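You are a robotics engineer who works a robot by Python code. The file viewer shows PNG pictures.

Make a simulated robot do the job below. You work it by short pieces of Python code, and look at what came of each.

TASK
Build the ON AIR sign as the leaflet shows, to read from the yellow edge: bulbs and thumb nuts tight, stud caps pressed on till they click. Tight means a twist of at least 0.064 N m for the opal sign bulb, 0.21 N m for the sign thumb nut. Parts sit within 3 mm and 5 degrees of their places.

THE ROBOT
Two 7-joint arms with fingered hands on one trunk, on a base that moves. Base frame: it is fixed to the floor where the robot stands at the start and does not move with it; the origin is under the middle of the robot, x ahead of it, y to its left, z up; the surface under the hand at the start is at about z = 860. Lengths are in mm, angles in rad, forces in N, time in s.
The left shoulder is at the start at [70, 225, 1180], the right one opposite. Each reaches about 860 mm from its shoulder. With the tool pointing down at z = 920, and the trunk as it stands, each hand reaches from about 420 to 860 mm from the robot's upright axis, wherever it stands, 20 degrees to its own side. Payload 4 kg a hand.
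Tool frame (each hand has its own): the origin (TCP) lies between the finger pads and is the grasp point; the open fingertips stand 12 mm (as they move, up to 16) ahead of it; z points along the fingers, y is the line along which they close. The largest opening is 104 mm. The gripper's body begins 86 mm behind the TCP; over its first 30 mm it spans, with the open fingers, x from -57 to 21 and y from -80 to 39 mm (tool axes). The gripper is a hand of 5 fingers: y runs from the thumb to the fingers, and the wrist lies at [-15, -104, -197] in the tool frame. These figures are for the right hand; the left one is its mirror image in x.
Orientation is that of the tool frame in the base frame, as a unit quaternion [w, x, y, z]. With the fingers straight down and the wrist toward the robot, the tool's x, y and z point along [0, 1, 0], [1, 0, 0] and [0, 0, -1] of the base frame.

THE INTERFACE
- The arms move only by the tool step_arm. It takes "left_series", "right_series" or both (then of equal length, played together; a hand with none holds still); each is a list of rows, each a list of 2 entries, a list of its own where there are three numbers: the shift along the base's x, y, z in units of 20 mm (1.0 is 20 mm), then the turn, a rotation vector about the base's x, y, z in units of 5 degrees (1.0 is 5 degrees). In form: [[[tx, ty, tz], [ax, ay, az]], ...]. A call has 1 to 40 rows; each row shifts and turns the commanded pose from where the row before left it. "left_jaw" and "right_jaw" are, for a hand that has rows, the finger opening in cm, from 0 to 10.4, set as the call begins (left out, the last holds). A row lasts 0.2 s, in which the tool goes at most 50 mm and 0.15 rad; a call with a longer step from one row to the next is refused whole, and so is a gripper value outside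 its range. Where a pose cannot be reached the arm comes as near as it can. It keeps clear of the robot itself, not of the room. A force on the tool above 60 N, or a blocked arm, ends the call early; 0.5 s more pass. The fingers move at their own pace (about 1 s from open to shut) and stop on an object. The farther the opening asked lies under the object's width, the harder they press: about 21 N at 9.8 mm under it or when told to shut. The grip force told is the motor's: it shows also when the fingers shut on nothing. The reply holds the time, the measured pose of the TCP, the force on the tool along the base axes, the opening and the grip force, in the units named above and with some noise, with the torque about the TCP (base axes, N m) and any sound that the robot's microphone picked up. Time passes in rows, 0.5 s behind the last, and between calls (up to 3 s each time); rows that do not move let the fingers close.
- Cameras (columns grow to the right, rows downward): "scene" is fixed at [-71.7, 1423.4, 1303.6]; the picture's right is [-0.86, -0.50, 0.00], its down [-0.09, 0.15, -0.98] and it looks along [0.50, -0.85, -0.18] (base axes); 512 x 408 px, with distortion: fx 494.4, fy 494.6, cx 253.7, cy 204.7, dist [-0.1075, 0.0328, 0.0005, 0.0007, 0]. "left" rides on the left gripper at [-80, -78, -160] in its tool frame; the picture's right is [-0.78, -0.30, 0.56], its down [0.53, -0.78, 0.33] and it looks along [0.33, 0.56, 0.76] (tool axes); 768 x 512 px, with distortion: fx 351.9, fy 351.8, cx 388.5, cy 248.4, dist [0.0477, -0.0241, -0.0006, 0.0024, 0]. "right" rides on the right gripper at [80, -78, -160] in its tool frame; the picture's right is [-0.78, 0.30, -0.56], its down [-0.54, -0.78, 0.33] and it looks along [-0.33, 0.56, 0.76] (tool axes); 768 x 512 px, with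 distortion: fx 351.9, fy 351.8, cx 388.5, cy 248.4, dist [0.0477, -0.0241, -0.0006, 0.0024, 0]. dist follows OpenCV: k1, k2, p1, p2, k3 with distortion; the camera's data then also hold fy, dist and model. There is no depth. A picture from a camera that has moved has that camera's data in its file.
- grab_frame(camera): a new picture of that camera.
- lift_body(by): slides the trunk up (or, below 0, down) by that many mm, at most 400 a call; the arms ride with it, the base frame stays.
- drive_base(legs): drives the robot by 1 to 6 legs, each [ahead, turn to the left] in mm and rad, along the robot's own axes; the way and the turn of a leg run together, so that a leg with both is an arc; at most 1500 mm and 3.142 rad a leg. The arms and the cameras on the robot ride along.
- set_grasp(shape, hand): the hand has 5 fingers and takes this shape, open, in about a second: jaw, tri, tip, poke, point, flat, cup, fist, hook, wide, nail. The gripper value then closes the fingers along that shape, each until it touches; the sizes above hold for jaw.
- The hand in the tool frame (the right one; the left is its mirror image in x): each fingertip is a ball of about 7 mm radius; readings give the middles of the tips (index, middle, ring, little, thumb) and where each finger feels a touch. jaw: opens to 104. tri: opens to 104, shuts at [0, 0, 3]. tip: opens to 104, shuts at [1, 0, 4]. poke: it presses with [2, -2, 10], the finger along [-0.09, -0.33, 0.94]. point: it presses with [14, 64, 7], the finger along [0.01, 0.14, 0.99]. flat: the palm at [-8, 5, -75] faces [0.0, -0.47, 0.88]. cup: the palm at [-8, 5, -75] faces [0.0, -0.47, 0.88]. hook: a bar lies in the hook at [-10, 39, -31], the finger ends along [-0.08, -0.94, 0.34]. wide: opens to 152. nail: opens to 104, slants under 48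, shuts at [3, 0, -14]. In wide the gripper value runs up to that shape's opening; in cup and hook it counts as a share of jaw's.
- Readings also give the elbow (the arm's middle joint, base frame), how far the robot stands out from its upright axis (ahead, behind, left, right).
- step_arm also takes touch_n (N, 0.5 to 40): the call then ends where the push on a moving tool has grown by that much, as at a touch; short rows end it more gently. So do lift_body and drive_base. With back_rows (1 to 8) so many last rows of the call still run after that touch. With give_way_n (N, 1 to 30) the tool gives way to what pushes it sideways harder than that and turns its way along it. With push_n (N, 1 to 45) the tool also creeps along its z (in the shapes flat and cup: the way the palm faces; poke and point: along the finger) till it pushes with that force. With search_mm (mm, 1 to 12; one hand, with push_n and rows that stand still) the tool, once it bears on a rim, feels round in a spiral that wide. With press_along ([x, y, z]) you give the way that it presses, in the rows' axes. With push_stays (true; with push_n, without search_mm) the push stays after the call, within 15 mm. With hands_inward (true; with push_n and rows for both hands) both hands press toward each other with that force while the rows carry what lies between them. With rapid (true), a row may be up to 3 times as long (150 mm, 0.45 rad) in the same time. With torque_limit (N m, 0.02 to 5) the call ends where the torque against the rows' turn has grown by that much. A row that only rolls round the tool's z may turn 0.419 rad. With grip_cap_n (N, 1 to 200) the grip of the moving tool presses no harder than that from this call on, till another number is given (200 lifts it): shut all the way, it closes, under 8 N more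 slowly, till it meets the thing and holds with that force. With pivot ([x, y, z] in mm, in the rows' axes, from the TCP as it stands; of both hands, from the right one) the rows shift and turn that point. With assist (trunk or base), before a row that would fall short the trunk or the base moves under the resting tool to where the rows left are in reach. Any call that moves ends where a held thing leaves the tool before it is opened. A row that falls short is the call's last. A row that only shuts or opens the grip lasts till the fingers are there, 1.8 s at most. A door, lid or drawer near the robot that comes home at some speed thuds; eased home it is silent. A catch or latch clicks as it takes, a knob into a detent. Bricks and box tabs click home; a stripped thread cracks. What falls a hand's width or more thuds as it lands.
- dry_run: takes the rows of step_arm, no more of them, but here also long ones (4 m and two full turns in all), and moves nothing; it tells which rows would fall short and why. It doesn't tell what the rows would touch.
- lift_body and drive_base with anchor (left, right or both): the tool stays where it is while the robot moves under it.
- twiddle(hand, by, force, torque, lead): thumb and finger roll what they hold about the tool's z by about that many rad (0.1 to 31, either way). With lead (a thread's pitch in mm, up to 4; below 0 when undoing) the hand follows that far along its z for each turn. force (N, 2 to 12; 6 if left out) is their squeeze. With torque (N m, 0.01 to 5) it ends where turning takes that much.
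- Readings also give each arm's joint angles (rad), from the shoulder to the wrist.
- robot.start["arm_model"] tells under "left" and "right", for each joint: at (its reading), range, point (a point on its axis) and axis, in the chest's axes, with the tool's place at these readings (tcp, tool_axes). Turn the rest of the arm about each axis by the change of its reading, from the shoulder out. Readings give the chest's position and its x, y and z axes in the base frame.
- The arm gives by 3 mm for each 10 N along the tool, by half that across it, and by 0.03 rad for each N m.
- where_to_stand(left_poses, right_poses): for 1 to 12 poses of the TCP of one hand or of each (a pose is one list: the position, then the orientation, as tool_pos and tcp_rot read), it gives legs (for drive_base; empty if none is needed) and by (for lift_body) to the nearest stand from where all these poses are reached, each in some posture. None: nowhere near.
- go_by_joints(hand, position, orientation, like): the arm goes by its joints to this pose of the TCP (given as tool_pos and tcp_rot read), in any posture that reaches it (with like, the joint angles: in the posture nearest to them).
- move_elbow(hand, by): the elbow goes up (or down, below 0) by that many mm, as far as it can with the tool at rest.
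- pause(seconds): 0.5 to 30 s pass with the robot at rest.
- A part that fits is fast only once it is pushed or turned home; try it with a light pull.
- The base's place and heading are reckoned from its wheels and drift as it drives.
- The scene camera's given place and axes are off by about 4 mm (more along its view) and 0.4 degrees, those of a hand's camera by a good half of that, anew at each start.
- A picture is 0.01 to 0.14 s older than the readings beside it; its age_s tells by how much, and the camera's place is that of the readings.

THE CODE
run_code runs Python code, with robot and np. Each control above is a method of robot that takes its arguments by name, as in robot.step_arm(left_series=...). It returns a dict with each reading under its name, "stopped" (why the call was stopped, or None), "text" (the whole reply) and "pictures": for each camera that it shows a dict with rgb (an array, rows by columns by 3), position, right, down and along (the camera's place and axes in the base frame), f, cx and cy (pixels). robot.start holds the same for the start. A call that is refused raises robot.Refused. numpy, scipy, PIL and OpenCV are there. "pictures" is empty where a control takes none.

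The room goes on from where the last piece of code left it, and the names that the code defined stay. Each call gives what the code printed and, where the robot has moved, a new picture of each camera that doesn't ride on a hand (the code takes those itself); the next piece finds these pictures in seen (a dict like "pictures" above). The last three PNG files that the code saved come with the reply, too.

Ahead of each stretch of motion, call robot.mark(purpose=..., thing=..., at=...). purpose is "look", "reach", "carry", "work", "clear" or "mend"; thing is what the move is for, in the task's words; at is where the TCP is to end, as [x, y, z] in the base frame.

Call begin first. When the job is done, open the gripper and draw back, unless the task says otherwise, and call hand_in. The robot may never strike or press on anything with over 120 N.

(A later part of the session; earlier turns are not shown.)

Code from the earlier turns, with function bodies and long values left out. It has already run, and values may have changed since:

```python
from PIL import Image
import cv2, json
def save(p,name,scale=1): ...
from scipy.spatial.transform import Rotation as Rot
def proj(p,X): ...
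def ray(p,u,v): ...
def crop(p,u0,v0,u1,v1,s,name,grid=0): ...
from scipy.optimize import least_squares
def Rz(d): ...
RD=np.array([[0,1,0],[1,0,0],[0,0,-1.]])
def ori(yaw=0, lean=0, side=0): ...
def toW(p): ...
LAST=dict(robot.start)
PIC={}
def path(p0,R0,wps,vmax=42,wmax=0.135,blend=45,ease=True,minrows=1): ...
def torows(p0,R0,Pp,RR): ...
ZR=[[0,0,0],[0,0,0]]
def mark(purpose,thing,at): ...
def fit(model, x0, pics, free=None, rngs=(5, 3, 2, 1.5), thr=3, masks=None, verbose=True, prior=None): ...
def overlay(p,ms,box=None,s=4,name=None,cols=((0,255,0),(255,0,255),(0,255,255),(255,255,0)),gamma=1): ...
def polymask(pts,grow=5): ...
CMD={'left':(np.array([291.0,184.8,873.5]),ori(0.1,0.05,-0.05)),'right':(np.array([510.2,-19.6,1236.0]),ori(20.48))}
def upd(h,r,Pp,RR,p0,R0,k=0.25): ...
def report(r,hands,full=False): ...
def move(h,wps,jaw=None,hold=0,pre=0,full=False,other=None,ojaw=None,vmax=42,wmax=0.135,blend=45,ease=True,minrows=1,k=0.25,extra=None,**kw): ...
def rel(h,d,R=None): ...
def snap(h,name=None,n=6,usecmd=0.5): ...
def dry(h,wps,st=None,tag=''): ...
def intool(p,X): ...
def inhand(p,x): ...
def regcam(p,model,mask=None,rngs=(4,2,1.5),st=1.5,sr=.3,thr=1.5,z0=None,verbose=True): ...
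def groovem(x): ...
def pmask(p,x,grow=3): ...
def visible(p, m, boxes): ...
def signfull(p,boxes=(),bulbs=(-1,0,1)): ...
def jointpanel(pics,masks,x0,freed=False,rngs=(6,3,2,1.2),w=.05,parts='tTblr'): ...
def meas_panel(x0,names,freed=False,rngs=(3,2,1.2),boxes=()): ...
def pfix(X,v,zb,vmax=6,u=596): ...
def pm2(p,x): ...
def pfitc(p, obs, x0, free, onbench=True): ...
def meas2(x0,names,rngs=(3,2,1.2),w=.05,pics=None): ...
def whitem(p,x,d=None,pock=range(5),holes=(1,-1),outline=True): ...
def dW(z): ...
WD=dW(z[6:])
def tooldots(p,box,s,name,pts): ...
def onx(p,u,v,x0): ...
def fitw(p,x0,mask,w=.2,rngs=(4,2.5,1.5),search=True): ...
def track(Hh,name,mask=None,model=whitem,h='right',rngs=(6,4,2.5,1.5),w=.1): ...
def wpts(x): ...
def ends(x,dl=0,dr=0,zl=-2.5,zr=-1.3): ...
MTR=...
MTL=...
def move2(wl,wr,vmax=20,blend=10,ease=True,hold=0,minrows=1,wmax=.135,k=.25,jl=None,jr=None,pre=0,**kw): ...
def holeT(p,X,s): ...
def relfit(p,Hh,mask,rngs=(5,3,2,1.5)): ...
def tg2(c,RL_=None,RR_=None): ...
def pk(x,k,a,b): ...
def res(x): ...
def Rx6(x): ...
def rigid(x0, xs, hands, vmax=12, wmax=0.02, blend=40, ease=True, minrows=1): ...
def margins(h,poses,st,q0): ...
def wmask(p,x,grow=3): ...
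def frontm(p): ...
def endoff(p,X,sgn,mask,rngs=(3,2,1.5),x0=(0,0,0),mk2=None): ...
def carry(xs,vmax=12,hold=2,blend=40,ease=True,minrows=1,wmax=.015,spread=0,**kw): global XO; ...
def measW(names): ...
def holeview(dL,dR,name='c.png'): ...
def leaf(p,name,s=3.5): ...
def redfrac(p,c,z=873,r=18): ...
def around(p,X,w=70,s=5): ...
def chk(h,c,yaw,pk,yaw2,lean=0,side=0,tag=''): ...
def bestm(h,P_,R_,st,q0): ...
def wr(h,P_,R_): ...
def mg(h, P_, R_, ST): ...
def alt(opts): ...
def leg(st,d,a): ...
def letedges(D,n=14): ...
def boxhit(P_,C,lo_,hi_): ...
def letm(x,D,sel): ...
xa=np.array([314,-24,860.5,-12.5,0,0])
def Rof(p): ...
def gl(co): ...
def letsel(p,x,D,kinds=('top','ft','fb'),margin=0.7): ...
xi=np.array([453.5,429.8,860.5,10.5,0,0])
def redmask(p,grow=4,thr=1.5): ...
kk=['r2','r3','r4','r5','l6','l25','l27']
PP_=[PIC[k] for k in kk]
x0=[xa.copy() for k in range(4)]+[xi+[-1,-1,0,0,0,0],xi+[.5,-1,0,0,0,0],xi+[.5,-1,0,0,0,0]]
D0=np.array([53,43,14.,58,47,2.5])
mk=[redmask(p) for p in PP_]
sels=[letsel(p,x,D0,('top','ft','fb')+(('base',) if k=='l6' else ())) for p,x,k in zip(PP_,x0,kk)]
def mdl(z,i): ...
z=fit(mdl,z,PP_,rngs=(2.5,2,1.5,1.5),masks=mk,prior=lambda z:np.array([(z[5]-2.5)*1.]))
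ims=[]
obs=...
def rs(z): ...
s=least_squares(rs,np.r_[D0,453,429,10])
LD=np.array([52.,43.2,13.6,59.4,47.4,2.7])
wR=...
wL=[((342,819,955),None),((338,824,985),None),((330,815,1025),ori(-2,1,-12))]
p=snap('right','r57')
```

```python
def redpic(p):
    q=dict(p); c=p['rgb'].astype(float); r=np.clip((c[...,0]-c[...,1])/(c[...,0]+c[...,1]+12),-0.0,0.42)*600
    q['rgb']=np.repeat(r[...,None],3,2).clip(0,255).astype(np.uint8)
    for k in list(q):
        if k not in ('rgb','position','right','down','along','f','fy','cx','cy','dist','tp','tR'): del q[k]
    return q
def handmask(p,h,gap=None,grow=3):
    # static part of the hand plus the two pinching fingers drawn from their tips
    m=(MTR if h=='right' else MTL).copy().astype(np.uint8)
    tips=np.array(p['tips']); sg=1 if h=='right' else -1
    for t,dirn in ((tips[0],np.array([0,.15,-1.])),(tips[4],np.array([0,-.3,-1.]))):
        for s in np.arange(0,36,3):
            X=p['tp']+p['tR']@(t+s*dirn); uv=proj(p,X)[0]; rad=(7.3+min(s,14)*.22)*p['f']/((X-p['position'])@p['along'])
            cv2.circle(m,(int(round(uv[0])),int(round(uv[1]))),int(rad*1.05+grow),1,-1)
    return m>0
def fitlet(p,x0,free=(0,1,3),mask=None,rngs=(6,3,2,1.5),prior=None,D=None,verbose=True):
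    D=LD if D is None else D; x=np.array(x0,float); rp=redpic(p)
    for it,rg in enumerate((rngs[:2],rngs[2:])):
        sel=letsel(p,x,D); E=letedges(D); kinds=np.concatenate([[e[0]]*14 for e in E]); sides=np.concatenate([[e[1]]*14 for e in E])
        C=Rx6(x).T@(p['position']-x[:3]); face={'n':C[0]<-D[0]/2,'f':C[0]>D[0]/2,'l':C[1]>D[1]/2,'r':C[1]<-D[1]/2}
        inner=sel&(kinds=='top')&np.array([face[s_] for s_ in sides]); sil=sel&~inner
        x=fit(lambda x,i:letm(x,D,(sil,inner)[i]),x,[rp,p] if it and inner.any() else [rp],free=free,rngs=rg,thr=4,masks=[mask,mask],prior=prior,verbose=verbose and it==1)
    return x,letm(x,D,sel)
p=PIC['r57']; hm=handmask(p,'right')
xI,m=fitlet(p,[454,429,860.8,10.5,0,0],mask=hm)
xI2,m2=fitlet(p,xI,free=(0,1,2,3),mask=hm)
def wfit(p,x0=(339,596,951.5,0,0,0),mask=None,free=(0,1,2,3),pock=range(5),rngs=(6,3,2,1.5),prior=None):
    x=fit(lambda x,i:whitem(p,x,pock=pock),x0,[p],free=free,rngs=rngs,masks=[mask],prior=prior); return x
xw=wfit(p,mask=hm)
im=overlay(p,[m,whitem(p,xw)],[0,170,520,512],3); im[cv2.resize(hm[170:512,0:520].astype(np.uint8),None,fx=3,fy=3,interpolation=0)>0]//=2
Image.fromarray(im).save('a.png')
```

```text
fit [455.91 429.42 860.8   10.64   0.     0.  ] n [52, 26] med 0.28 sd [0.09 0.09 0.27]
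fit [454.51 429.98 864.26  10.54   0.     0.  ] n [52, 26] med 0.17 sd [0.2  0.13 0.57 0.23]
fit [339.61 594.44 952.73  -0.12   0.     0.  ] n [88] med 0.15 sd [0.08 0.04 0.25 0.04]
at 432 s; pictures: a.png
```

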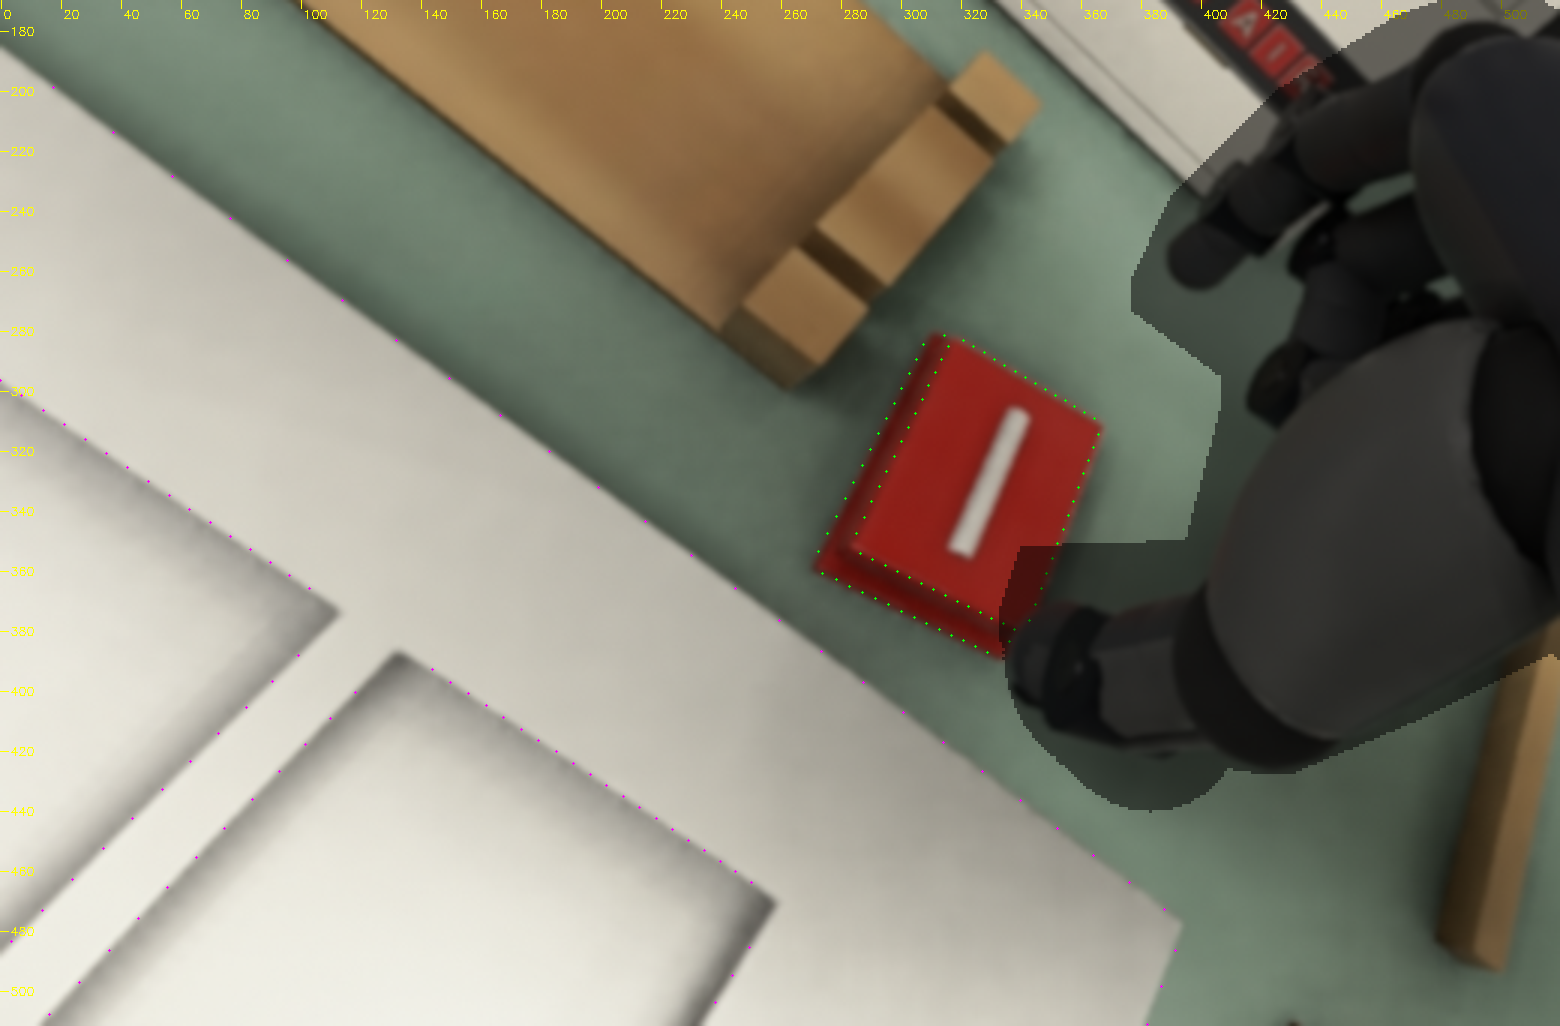

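```python
C_=intool(p,p['position'])
for uv in [(345,402),(360,413),(385,420),(410,422),(428,426),(445,416),(480,400),(520,378),(560,440),(590,482),(612,500)]:
    d=p['tR'].T@ray(p,*uv); print(uv,[np.round(C_+d*(x_-C_[0])/d[0]).astype(int).tolist() for x_ in (10,0,-15)])
```

```text
(345, 402) [[10, -51, -15], [0, -47, 6], [-15, -42, 37]]
(360, 413) [[10, -55, -30], [0, -52, -11], [-15, -47, 16]]
(385, 420) [[10, -57, -48], [0, -54, -32], [-15, -49, -8]]
(410, 422) [[10, -57, -62], [0, -54, -48], [-15, -50, -27]]
(428, 426) [[10, -58, -70], [0, -55, -58], [-15, -51, -39]]
(445, 416) [[10, -55, -76], [0, -52, -65], [-15, -47, -47]]
(480, 400) [[10, -51, -88], [0, -47, -78], [-15, -41, -63]]
(520, 378) [[10, -46, -100], [0, -41, -91], [-15, -34, -79]]
(560, 440) [[10, -58, -110], [0, -55, -103], [-15, -51, -93]]
(590, 482) [[10, -64, -116], [0, -63, -110], [-15, -60, -101]]
(612, 500) [[10, -66, -119], [0, -65, -114], [-15, -62, -106]]
at 432 s; pictures: none, as the robot has not moved
```

```python
mark('reach','letter I',(456,429.5,873))
P0=CMD['right'][0]; tgt=np.array([455.9,429.6,0])+(P0-p['tp'])*[.5,.5,0]
R_=ori(10.6)
Pp,RR=path(*CMD['right'],[((tgt[0],tgt[1],915),R_),((tgt[0],tgt[1],878),R_)],vmax=8,blend=6)
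for k in range(10): Pp=np.vstack([Pp,Pp[-1]-[0,0,.9]]); RR=np.concatenate([RR,RR[-1:]])
def play(h,Pp,RR,jaw=None,hold=0,k=.25,extra=None,**kw):
    p0,R0=CMD[h]; a={h+'_series':torows(p0,R0,Pp,RR)+[ZR]*hold+(extra or [])}
    if jaw is not None:a[h+'_jaw']=jaw/10
    r=robot.step_arm(**a,**kw); upd(h,r,Pp,RR,p0,R0,k); report(r,[h]); return r
r=play('right',Pp,RR,touch_n=2)
print(LAST['right_fingertips'],np.round(toW(r['right_tool_pos']),1))
p=snap('right','r58'); hm=handmask(p,'right')
x1,m=fitlet(p,xI,free=(0,1,2,3),mask=hm); inhand(p,x1)
overlay(p,[m],[290,220,470,420],6,'a.png')
```

```text
right_touch: [[3.3, 43.6, 11.6], -, -, -, [3.8, -46.0, 11.8]]
   stopped in row 20 (right hand): the force on the tool changed by as much as was asked; the commanded pose now lies on the row's line, as far along as the tool got
right W [455.2 428.6 871.8] [10.93  0.1   0.08] cmd [455.5 429.7 872. ] [10.68  0.02  0.02] F [-0.2  0.5  0. ] T [0.028 0.011 0.01 ] gap 64.4 grip 0.0 elbow [ 402.  101. 1163.] t 437.7
[[-0.1, 40.5, 3.7], [-9.1, -4.9, -46.9], [-24.6, -7.7, -55.9], [-36.0, -8.4, -62.1], [0.5, -40.8, 3.5]] [454.9 428.2 872.2]
fit [455.75 429.74 860.56  10.74   0.     0.  ] n [17, 12] med 0.08 sd [0.32 0.18 0.65 0.36]
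  in tool [ 0.99  0.76 11.27] rel. angles [-0.18  0.1  -0.08]
at 438 s; pictures: scene, a.png
```

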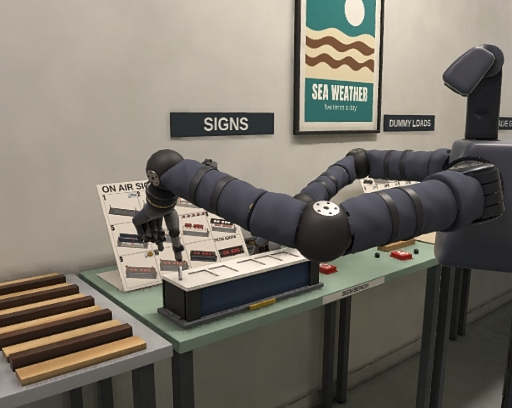

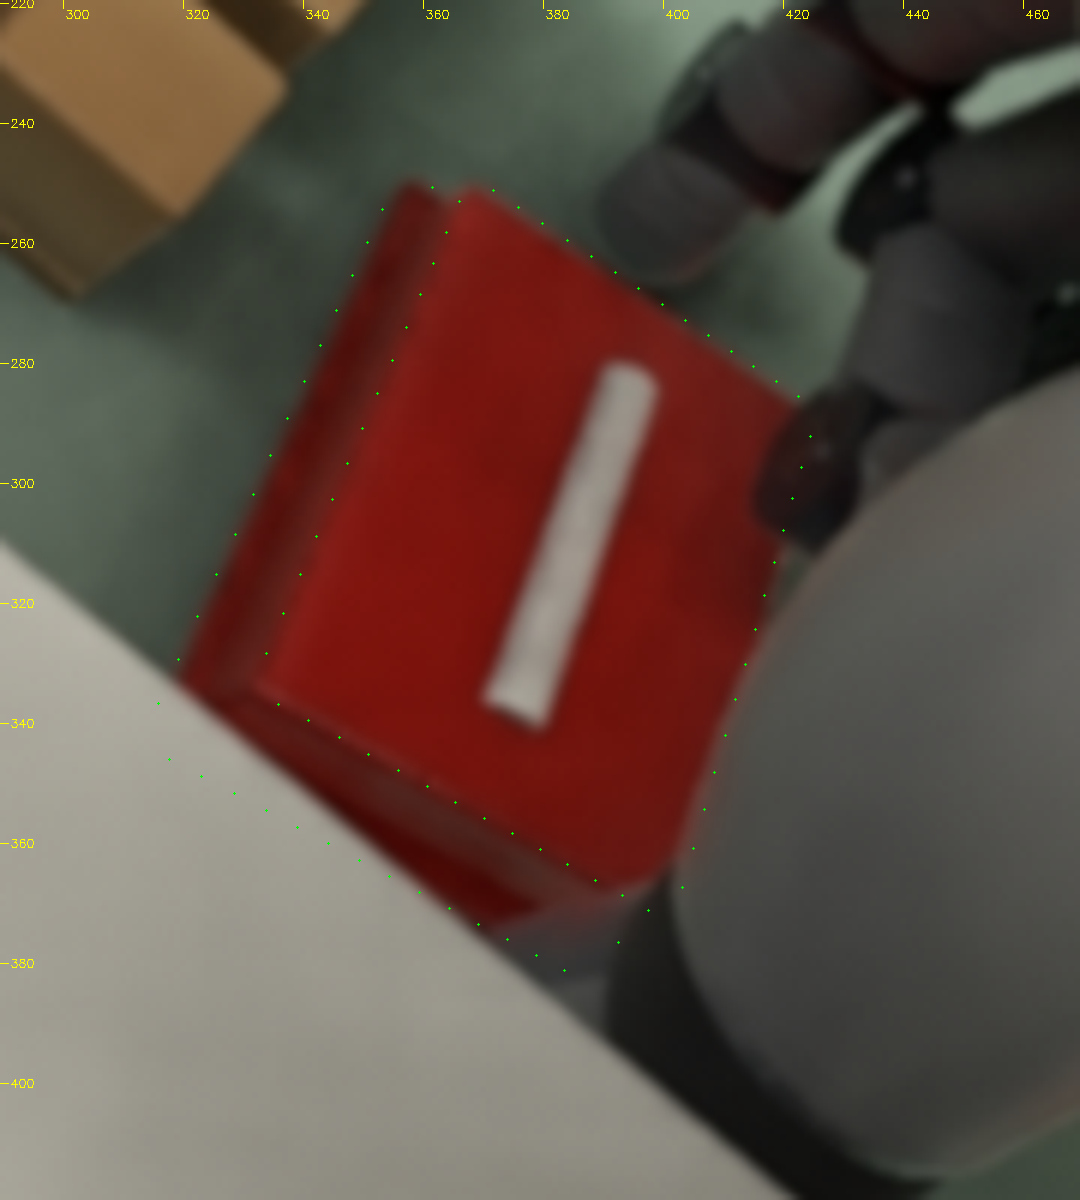

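```python
mark('reach','letter I',(456,430,875))
r=move('right',[rel('right',(0.5,0.4,3.2))],ease=False)
r=move('right',[rel('right',(0,0,0))],jaw=0,grip_cap_n=10,hold=1)
print(LAST['right_fingertips'])
p=snap('right','r59'); crop(p,290,220,470,420,6,'a.png',10)
```

```text
right W [455.8 429.5 874.3] [10.94  0.12  0.15] cmd [455.9 429.8 875. ] [10.75  0.05  0.05] F [ 0.6  0.7 -0.1] T [0.006 0.013 0.03 ] gap 64.4 grip 0.0 elbow [ 404.  102. 1164.] t 438.2
   right_touch: [[0.8, 25.2, 3.6], -, -, -, [-0.3, -27.1, 3.1]]
right W [455.8 429.3 874.1] [10.91  0.11  0.15] cmd [455.8 429.6 874.8] [10.79  0.07  0.08] F [ 0.9 -0.1 -0.2] T [-0.006 -0.013 -0.01 ] gap 46.6 grip 10.3 elbow [ 404.  102. 1164.] t 439.9
[[1.5, 30.6, 3.7], [-9.2, -4.3, -53.5], [-24.9, -6.7, -61.1], [-36.3, -8.0, -66.9], [-0.2, -31.9, 2.6]]
at 440 s; pictures: scene, a.png
```

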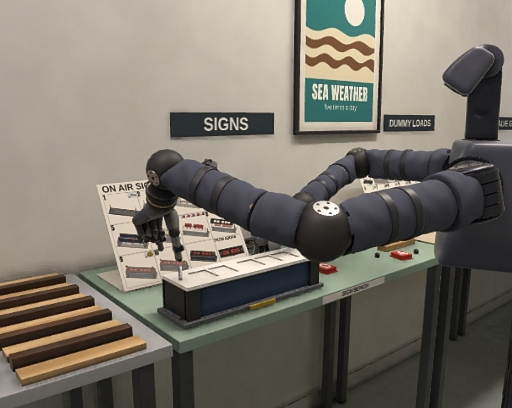

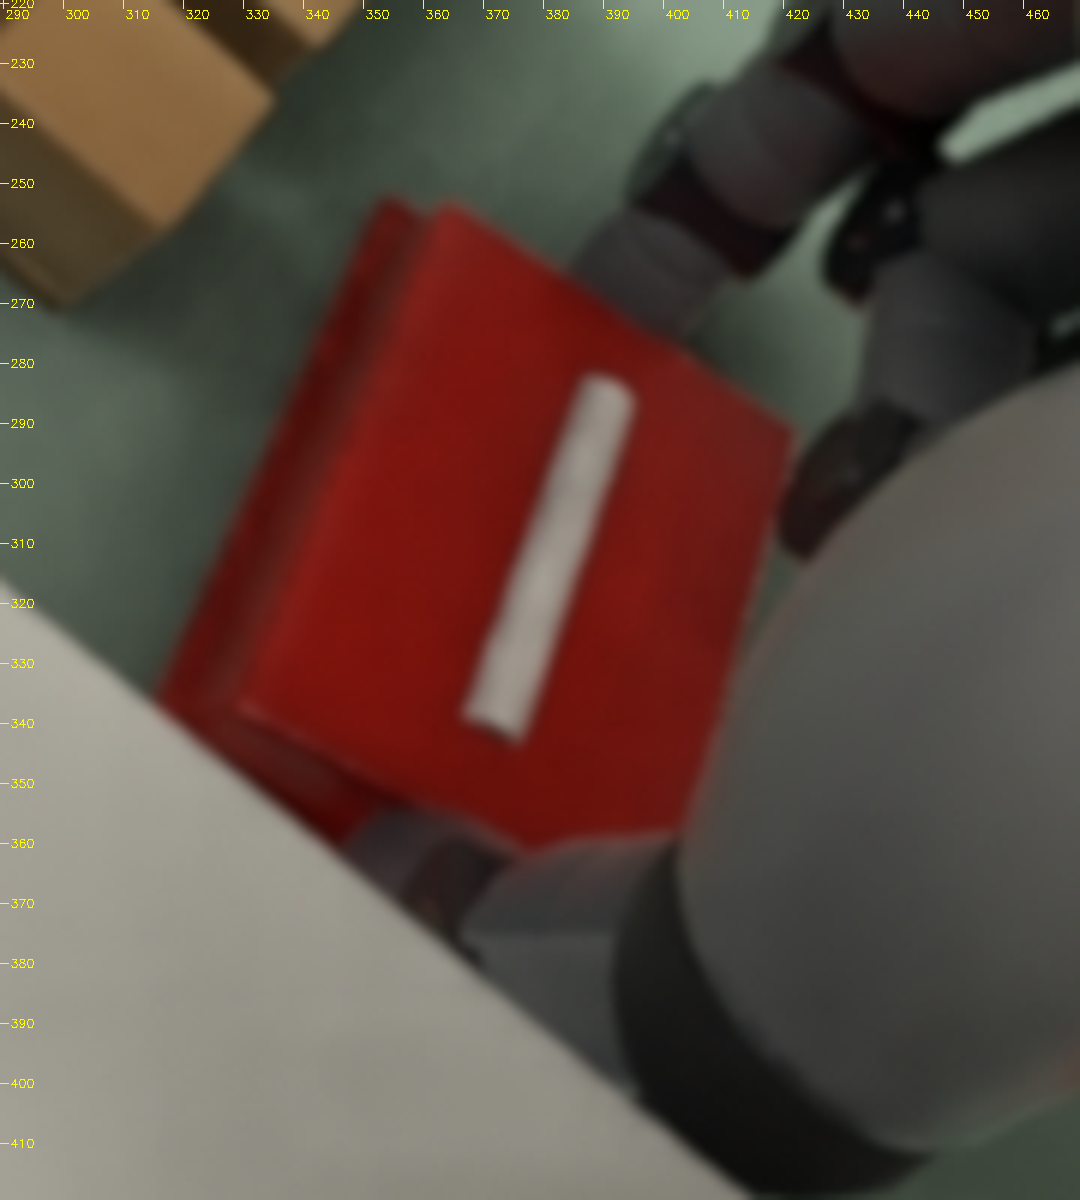

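```python
mark('carry','letter I',(340,525,971))
P0=CMD['right'][0]
r=move('right',[((P0[0],P0[1],950),None),((P0[0]-6,P0[1]+5,992),None),((346,520,992),ori(0)),((340.3,525,971),ori(0))],vmax=30,blend=20,hold=2)
print(LAST['right_fingertips'])
p=snap('right','r60'); save(p,'a.png',2)
```

```text
(far from the command: [-3.6  0.3 -1.3] [0.06 0.1  0.06] )
   right_touch: [[1.2, 25.1, 4.2], -, -, -, [0.6, -27.5, 2.2]]
right W [337.1 525.3 969.7] [ 0.06 -0.1   0.06] cmd [336.7 525.3 969.7] [ 0.06 -0.1   0.06] F [-0.2  0.5 -0.6] T [-0.028 -0.011  0.   ] gap 46.5 grip 10.4 elbow [ 349.  221. 1209.] t 442.8
[[0.7, 29.3, 4.4], [-9.4, -2.7, -59.2], [-25.0, -3.6, -66.0], [-36.8, -5.5, -71.5], [-0.2, -31.9, 2.6]]
at 443 s; pictures: scene, a.png
```

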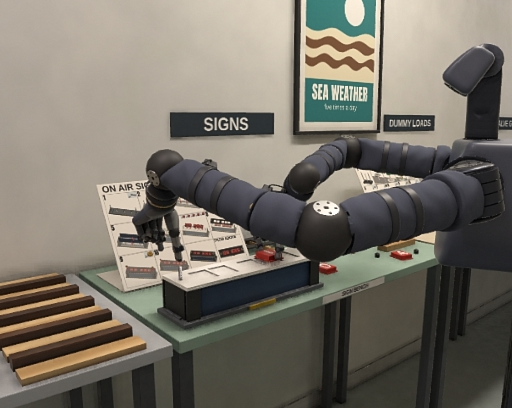

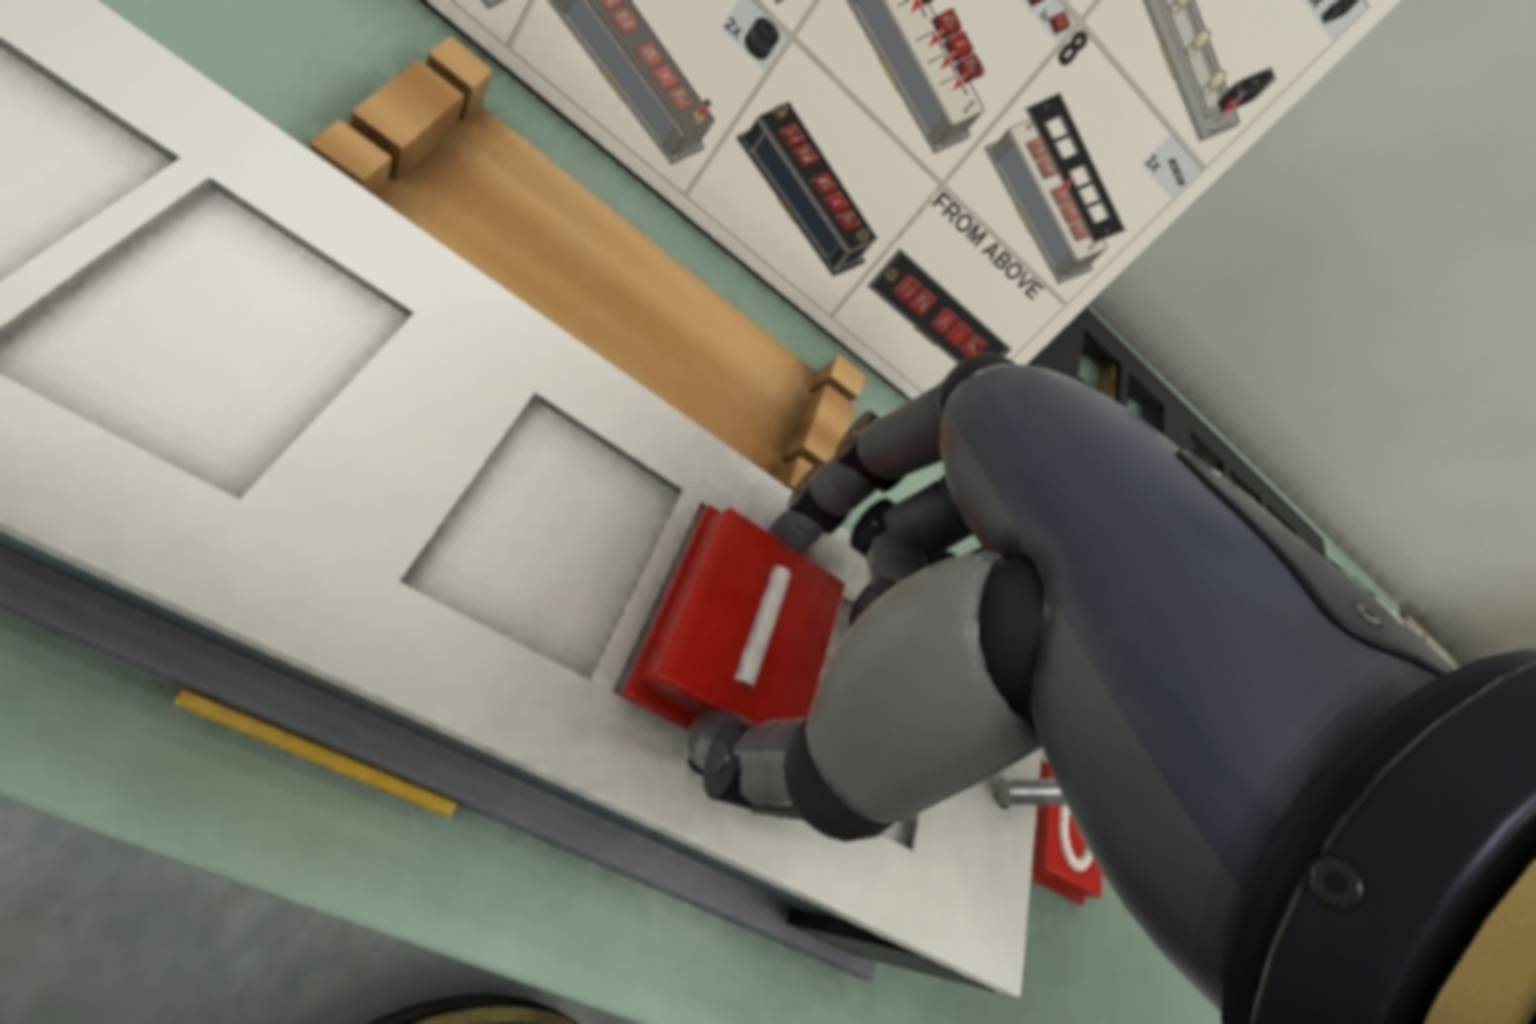

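```python
pts=np.array([(770,528),(790,490),(815,455),(850,420),(870,408),(940,390),(960,355),(1000,348),(1080,370),(1536,640),(1536,1024),(1230,1024),(1150,930),(1040,750),(880,835),(840,842),(790,818),(740,812),(700,795),(686,760),(688,730),(700,713),(725,706),(752,723),(803,714),(820,668),(850,618),(866,580),(850,540),(810,556),(790,545)])/2
ML_R=polymask(pts,2)
pl_=pts.copy(); pl_[:,0]=2*388.5-pl_[:,0]; ML_L=polymask(pl_,3)
def measlet(h,p,k,H0=None,pz=None,show=True,plate0=(339,595,951.8,0,0,0),others=()):
    hm=ML_R if h=='right' else ML_L
    H0=(np.array([0,-1,14.5]),RD.T) if H0 is None else H0
    Rl=p['tR']@H0[1]; e=Rot.from_matrix(Rl).as_euler('ZYX',degrees=True); x0=np.r_[p['tp']+p['tR']@H0[0],e]
    xw=fitw(p,plate0,hm|~redmask(p,5),w=np.array([.05,.05,.05,.1,3,3]))
    hm2=hm.copy()
    for mo in others: hm2|=mo
    x,m=fitlet(p,x0,free=range(6),mask=hm2,rngs=(5,3,2,1.5),prior=lambda x:(x-x0)*np.array([.02,.02,.8,.02,.25,.6]))
    H=inhand(p,x); pc=Rx6(xw)@[0,WD['o'][k],0]+xw[:3]
    print('letter - pocket',np.round(x[:3]-pc,2),'yaw',np.round(x[3]-xw[3],2),'tilt',np.round(x[4:]-xw[4:],2))
    if show:
        c=proj(p,x[:3]+[0,0,7])[0].astype(int); overlay(p,[m,whitem(p,xw)],[c[0]-100,c[1]-85,c[0]+100,c[1]+85],7,'a.png',gamma=.75)
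    return x,xw,pc,H
x,xw,pc,H=measlet('right',p,3)
```

```text
fit [338.22 595.68 952.03  -0.09  -0.1    0.02] n [293] med 0.12 sd [0.03 0.04 0.06 0.02 0.11 0.04]
fit [335.26 527.18 957.55  -0.32   1.87   0.18] n [35, 19] med 0.15 sd [0.38 0.29 0.69 0.26 0.57 0.39]
  in tool [ 1.87 -1.81 12.13] rel. angles [-0.38  1.76  0.12]
letter - pocket [-2.85  0.84  5.54] yaw -0.23 tilt [1.97 0.17]
at 443 s; pictures: a.png
```

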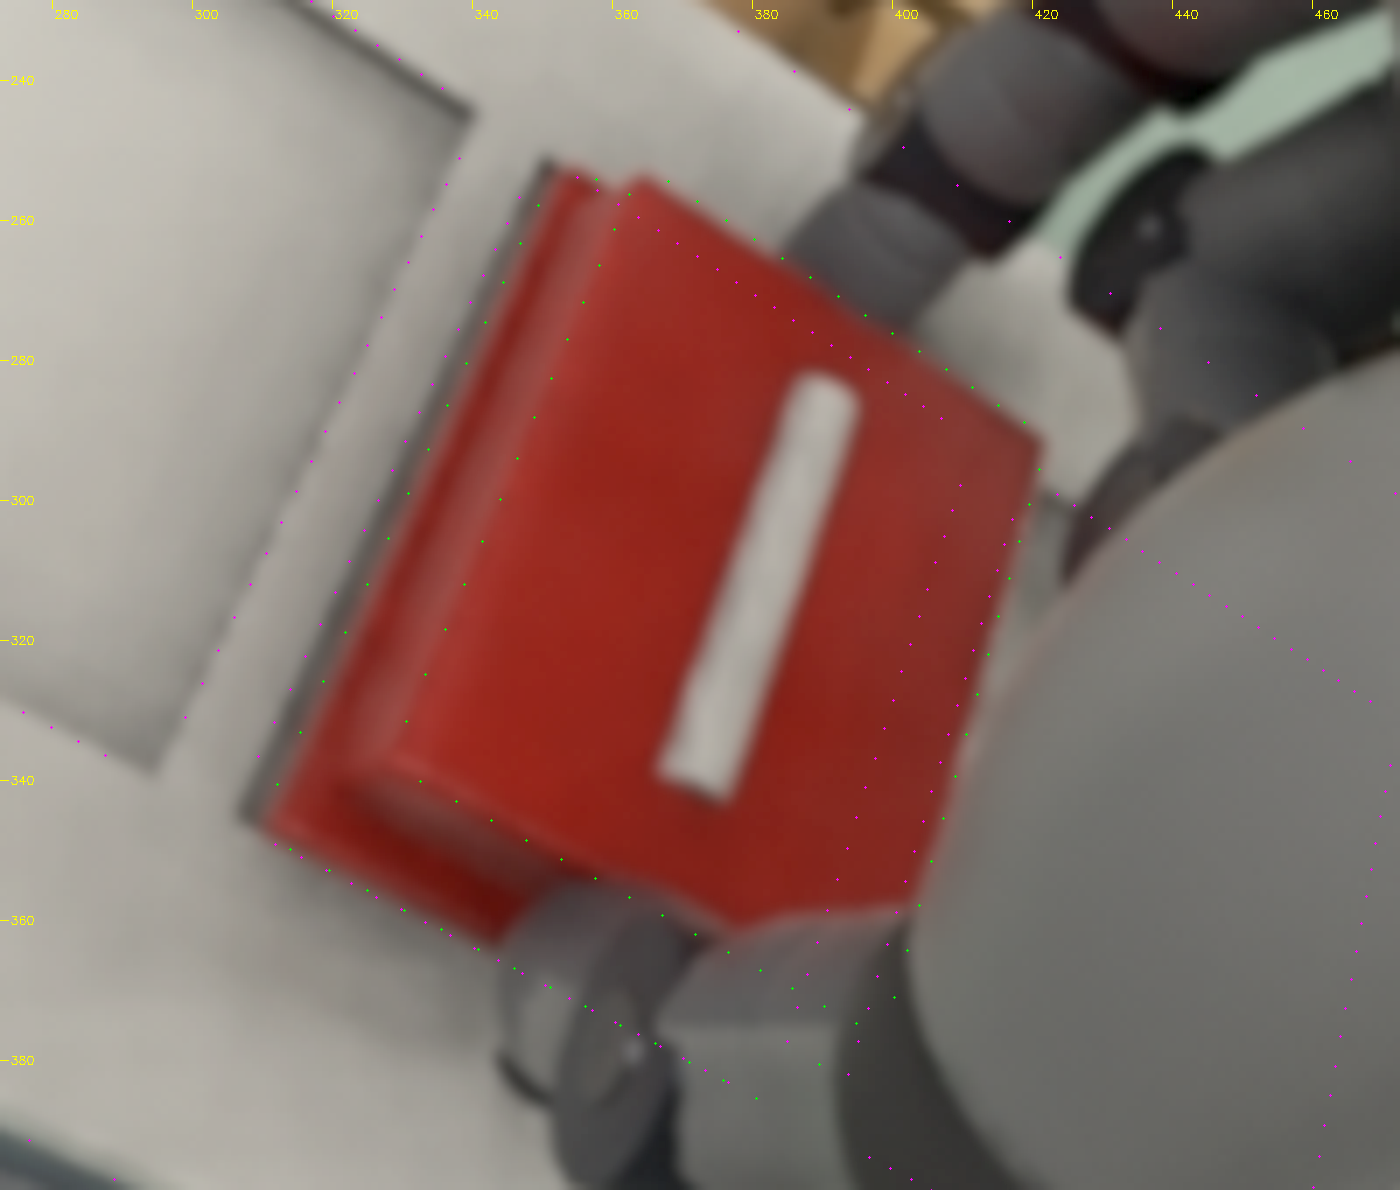

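```python
def lower(h,d,dz,yaw=0,step=1.0,tn=2,pre=1.5,**kw):
    P0,R0=CMD[h]; R1=Rz(yaw)@R0; d=np.r_[d,0.][:3]
    Pp=[P0+d*.6-[0,0,pre*.3],P0+d-[0,0,pre]]; 
    n=int(np.ceil((dz-pre)/step)); Pp+=[P0+d-[0,0,pre+(dz-pre)*(i+1)/n] for i in range(n)]
    return play(h,np.array(Pp),np.array([R1]*len(Pp)),touch_n=tn,**kw)
mark('carry','letter I',(339,525,963))
r=lower('right',(2.2,-0.2),8.5,pre=1.0)
print(np.round(toW(r['right_tool_pos']),1))
p=snap('right','r61'); x,xw,pc,H=measlet('right',p,3,H0=(np.array([0.8,-1.1,14]),RD.T))
```

```text
right_touch: [[0.9, 25.5, 4.9], -, -, -, [0.8, -27.3, 3.3]]
   stopped in row 10 (right hand): the force on the tool changed by as much as was asked; the commanded pose now lies on the row's line, as far along as the tool got
right W [340.4 524.4 964.3] [ 0.15 -0.06  0.06] cmd [339.2 524.9 964.5] [ 0.08 -0.09  0.06] F [-1.2  1.   0.5] T [ 0.026 -0.012  0.   ] gap 46.2 grip 10.2 elbow [ 352.  222. 1208.] t 445.3
[340.2 524.3 964.6]
fit [338.17 595.07 952.07   0.01  -0.08  -0.02] n [295] med 0.12 sd [0.03 0.04 0.06 0.02 0.11 0.04]
fit [338.78 526.12 951.3   -0.57   1.38   0.22] n [35, 19] med 0.1 sd [0.38 0.25 0.62 0.25 0.59 0.36]
  in tool [ 1.69 -1.58 13.03] rel. angles [-0.72  1.32  0.16]
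letter - pocket [ 0.6   0.39 -0.79] yaw -0.58 tilt [1.46 0.24]
at 445 s; pictures: scene, a.png
```

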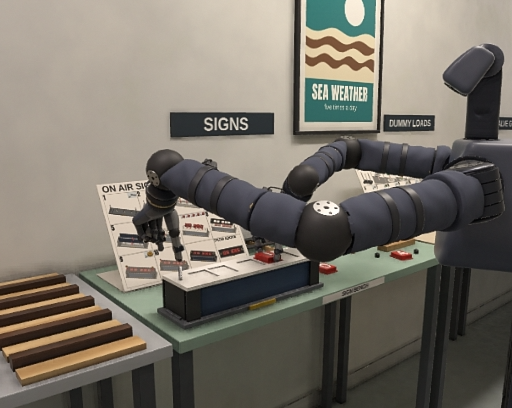

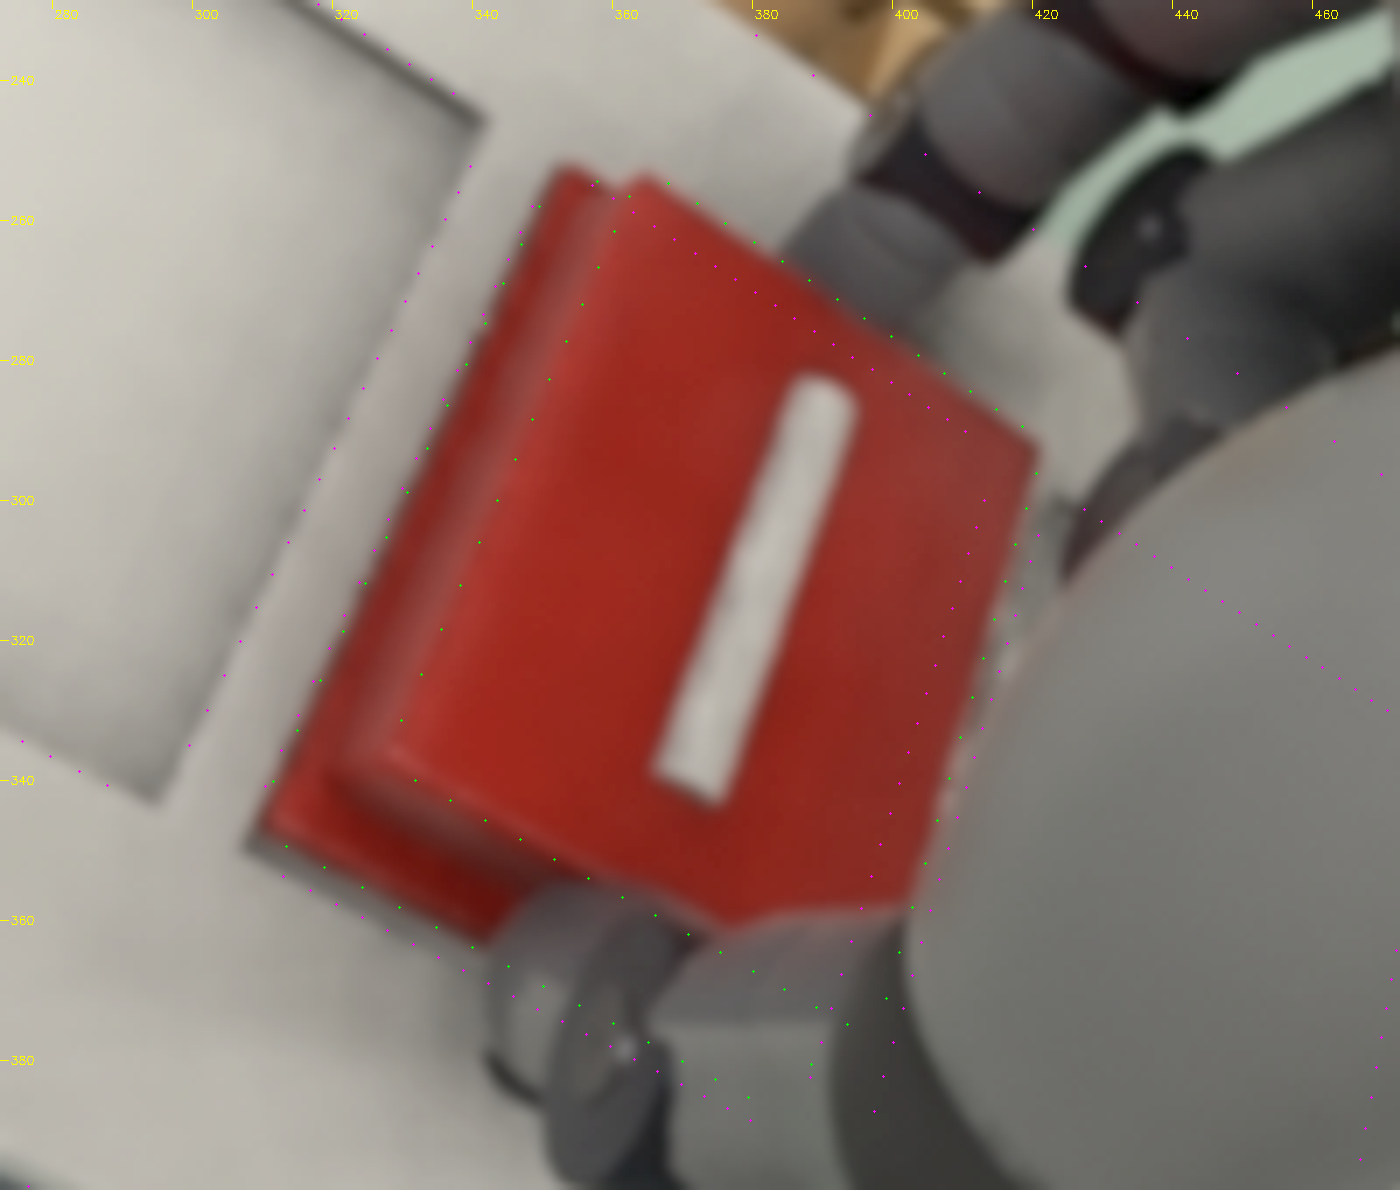

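```python
r=lower('right',(-0.6,-0.2),2.5,pre=0.4,step=0.5,tn=3)
print(np.round(toW(r['right_tool_pos']),1))
p=snap('right','r62'); x,xw,pc,H=measlet('right',p,3,H0=(np.array([0.8,-1.1,14]),RD.T))
```

```text
right_touch: [[1.0, 26.4, 5.3], -, -, -, [0.7, -26.9, 2.5]]
   stopped in row 7 (right hand): the force on the tool changed by as much as was asked; the commanded pose now lies on the row's line, as far along as the tool got
right W [341.2 523.3 964.7] [0.16 0.21 0.04] cmd [339.5 524.5 964.6] [ 0.1  -0.02  0.05] F [-0.2 -0.4  0.4] T [ 0.001 -0.032 -0.01 ] gap 46.2 grip 9.6 elbow [ 352.  222. 1208.] t 447.4
[339.8 523.1 965.2]
fit [339.18 594.97 952.52   0.02  -0.11  -0.09] n [293] med 0.13 sd [0.03 0.04 0.06 0.02 0.12 0.04]
fit [339.05 525.94 952.97  -0.85   1.61   1.06] n [35, 17] med 0.13 sd [0.41 0.31 0.72 0.24 0.56 0.45]
  in tool [ 2.61 -2.21 11.76] rel. angles [-1.01  1.82  1.02]
letter - pocket [-0.15  0.31  0.35] yaw -0.87 tilt [1.72 1.14]
at 447 s; pictures: scene, a.png
```

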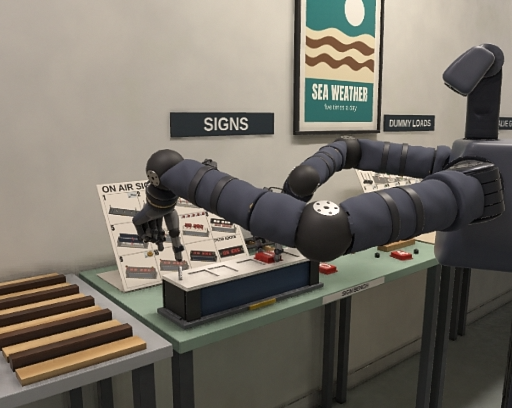

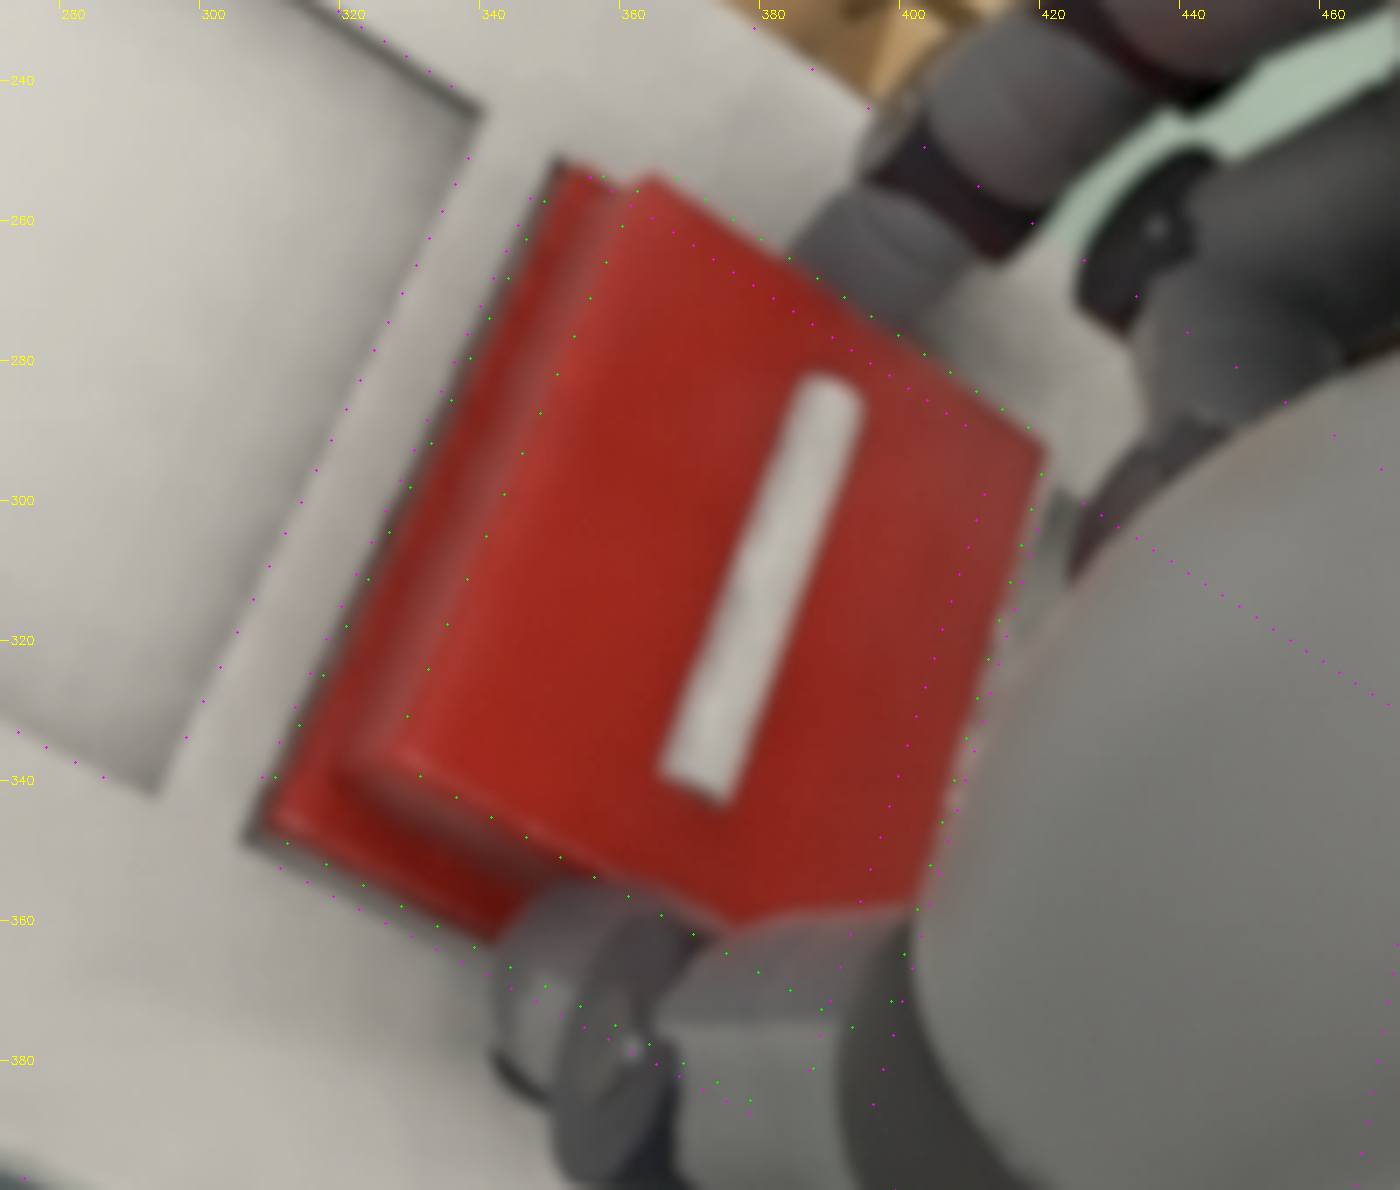

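```python
mark('clear','letter I',(339,525,990))
r=move('right',[rel('right',(0,0,1.0)),rel('right',(0,0,26))],jaw=66,pre=2,vmax=14,hold=1)
p=snap('right','r63')
def seated(h,p,k,show=True,zb=-3.2,name='a.png',extra=None):
    hm=handmask(p,h,grow=1)&cv2.dilate((ML_R if h=='right' else ML_L).astype(np.uint8),np.ones((25,25),np.uint8)).astype(bool)
    xw=fitw(p,(339,595,951.8,0,0,0),hm|~redmask(p,5),w=np.array([.05,.05,.05,.1,3,3])); pc=Rx6(xw)@[0,WD['o'][k],0]+xw[:3]
    x0=np.r_[pc+[0,0,zb],xw[3:]]
    x,m=fitlet(p,x0,free=range(6),mask=hm if extra is None else hm|extra,rngs=(4,3,2,1.5),prior=lambda x:(x-x0)*np.array([.02,.02,.3,.02,.25,.25]))
    print('letter - pocket',np.round(x[:3]-pc,2),'yaw',np.round(x[3]-xw[3],2),'tilt',np.round(x[4:]-xw[4:],2))
    if show:
        c=proj(p,x[:3]+[0,0,7])[0].astype(int); overlay(p,[whitem(p,xw)],[c[0]-90,c[1]-75,c[0]+90,c[1]+75],7,name,gamma=.75)
    return x,xw
x,xw=seated('right',p,3)
```

```text
right W [341.4 524.1 990.3] [0.16 0.17 0.11] cmd [339.9 524.2 990.5] [0.11 0.03 0.07] F [ 0.8 -0.   0.1] T [-0.013  0.006 -0.02 ] gap 68.3 grip 0.1 elbow [ 355.  222. 1221.] t 449.8
fit [339.15 596.06 951.62   0.04  -0.32  -0.01] n [272] med 0.1 sd [0.03 0.04 0.07 0.02 0.12 0.05]
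fit [339.08 526.18 949.14  -0.57   1.37  -1.19] n [46, 19] med 0.15 sd [0.3  0.24 0.6  0.28 0.57 0.54]
letter - pocket [-0.12 -0.54 -2.5 ] yaw -0.61 tilt [ 1.7  -1.18]
at 450 s; pictures: scene, a.png
```

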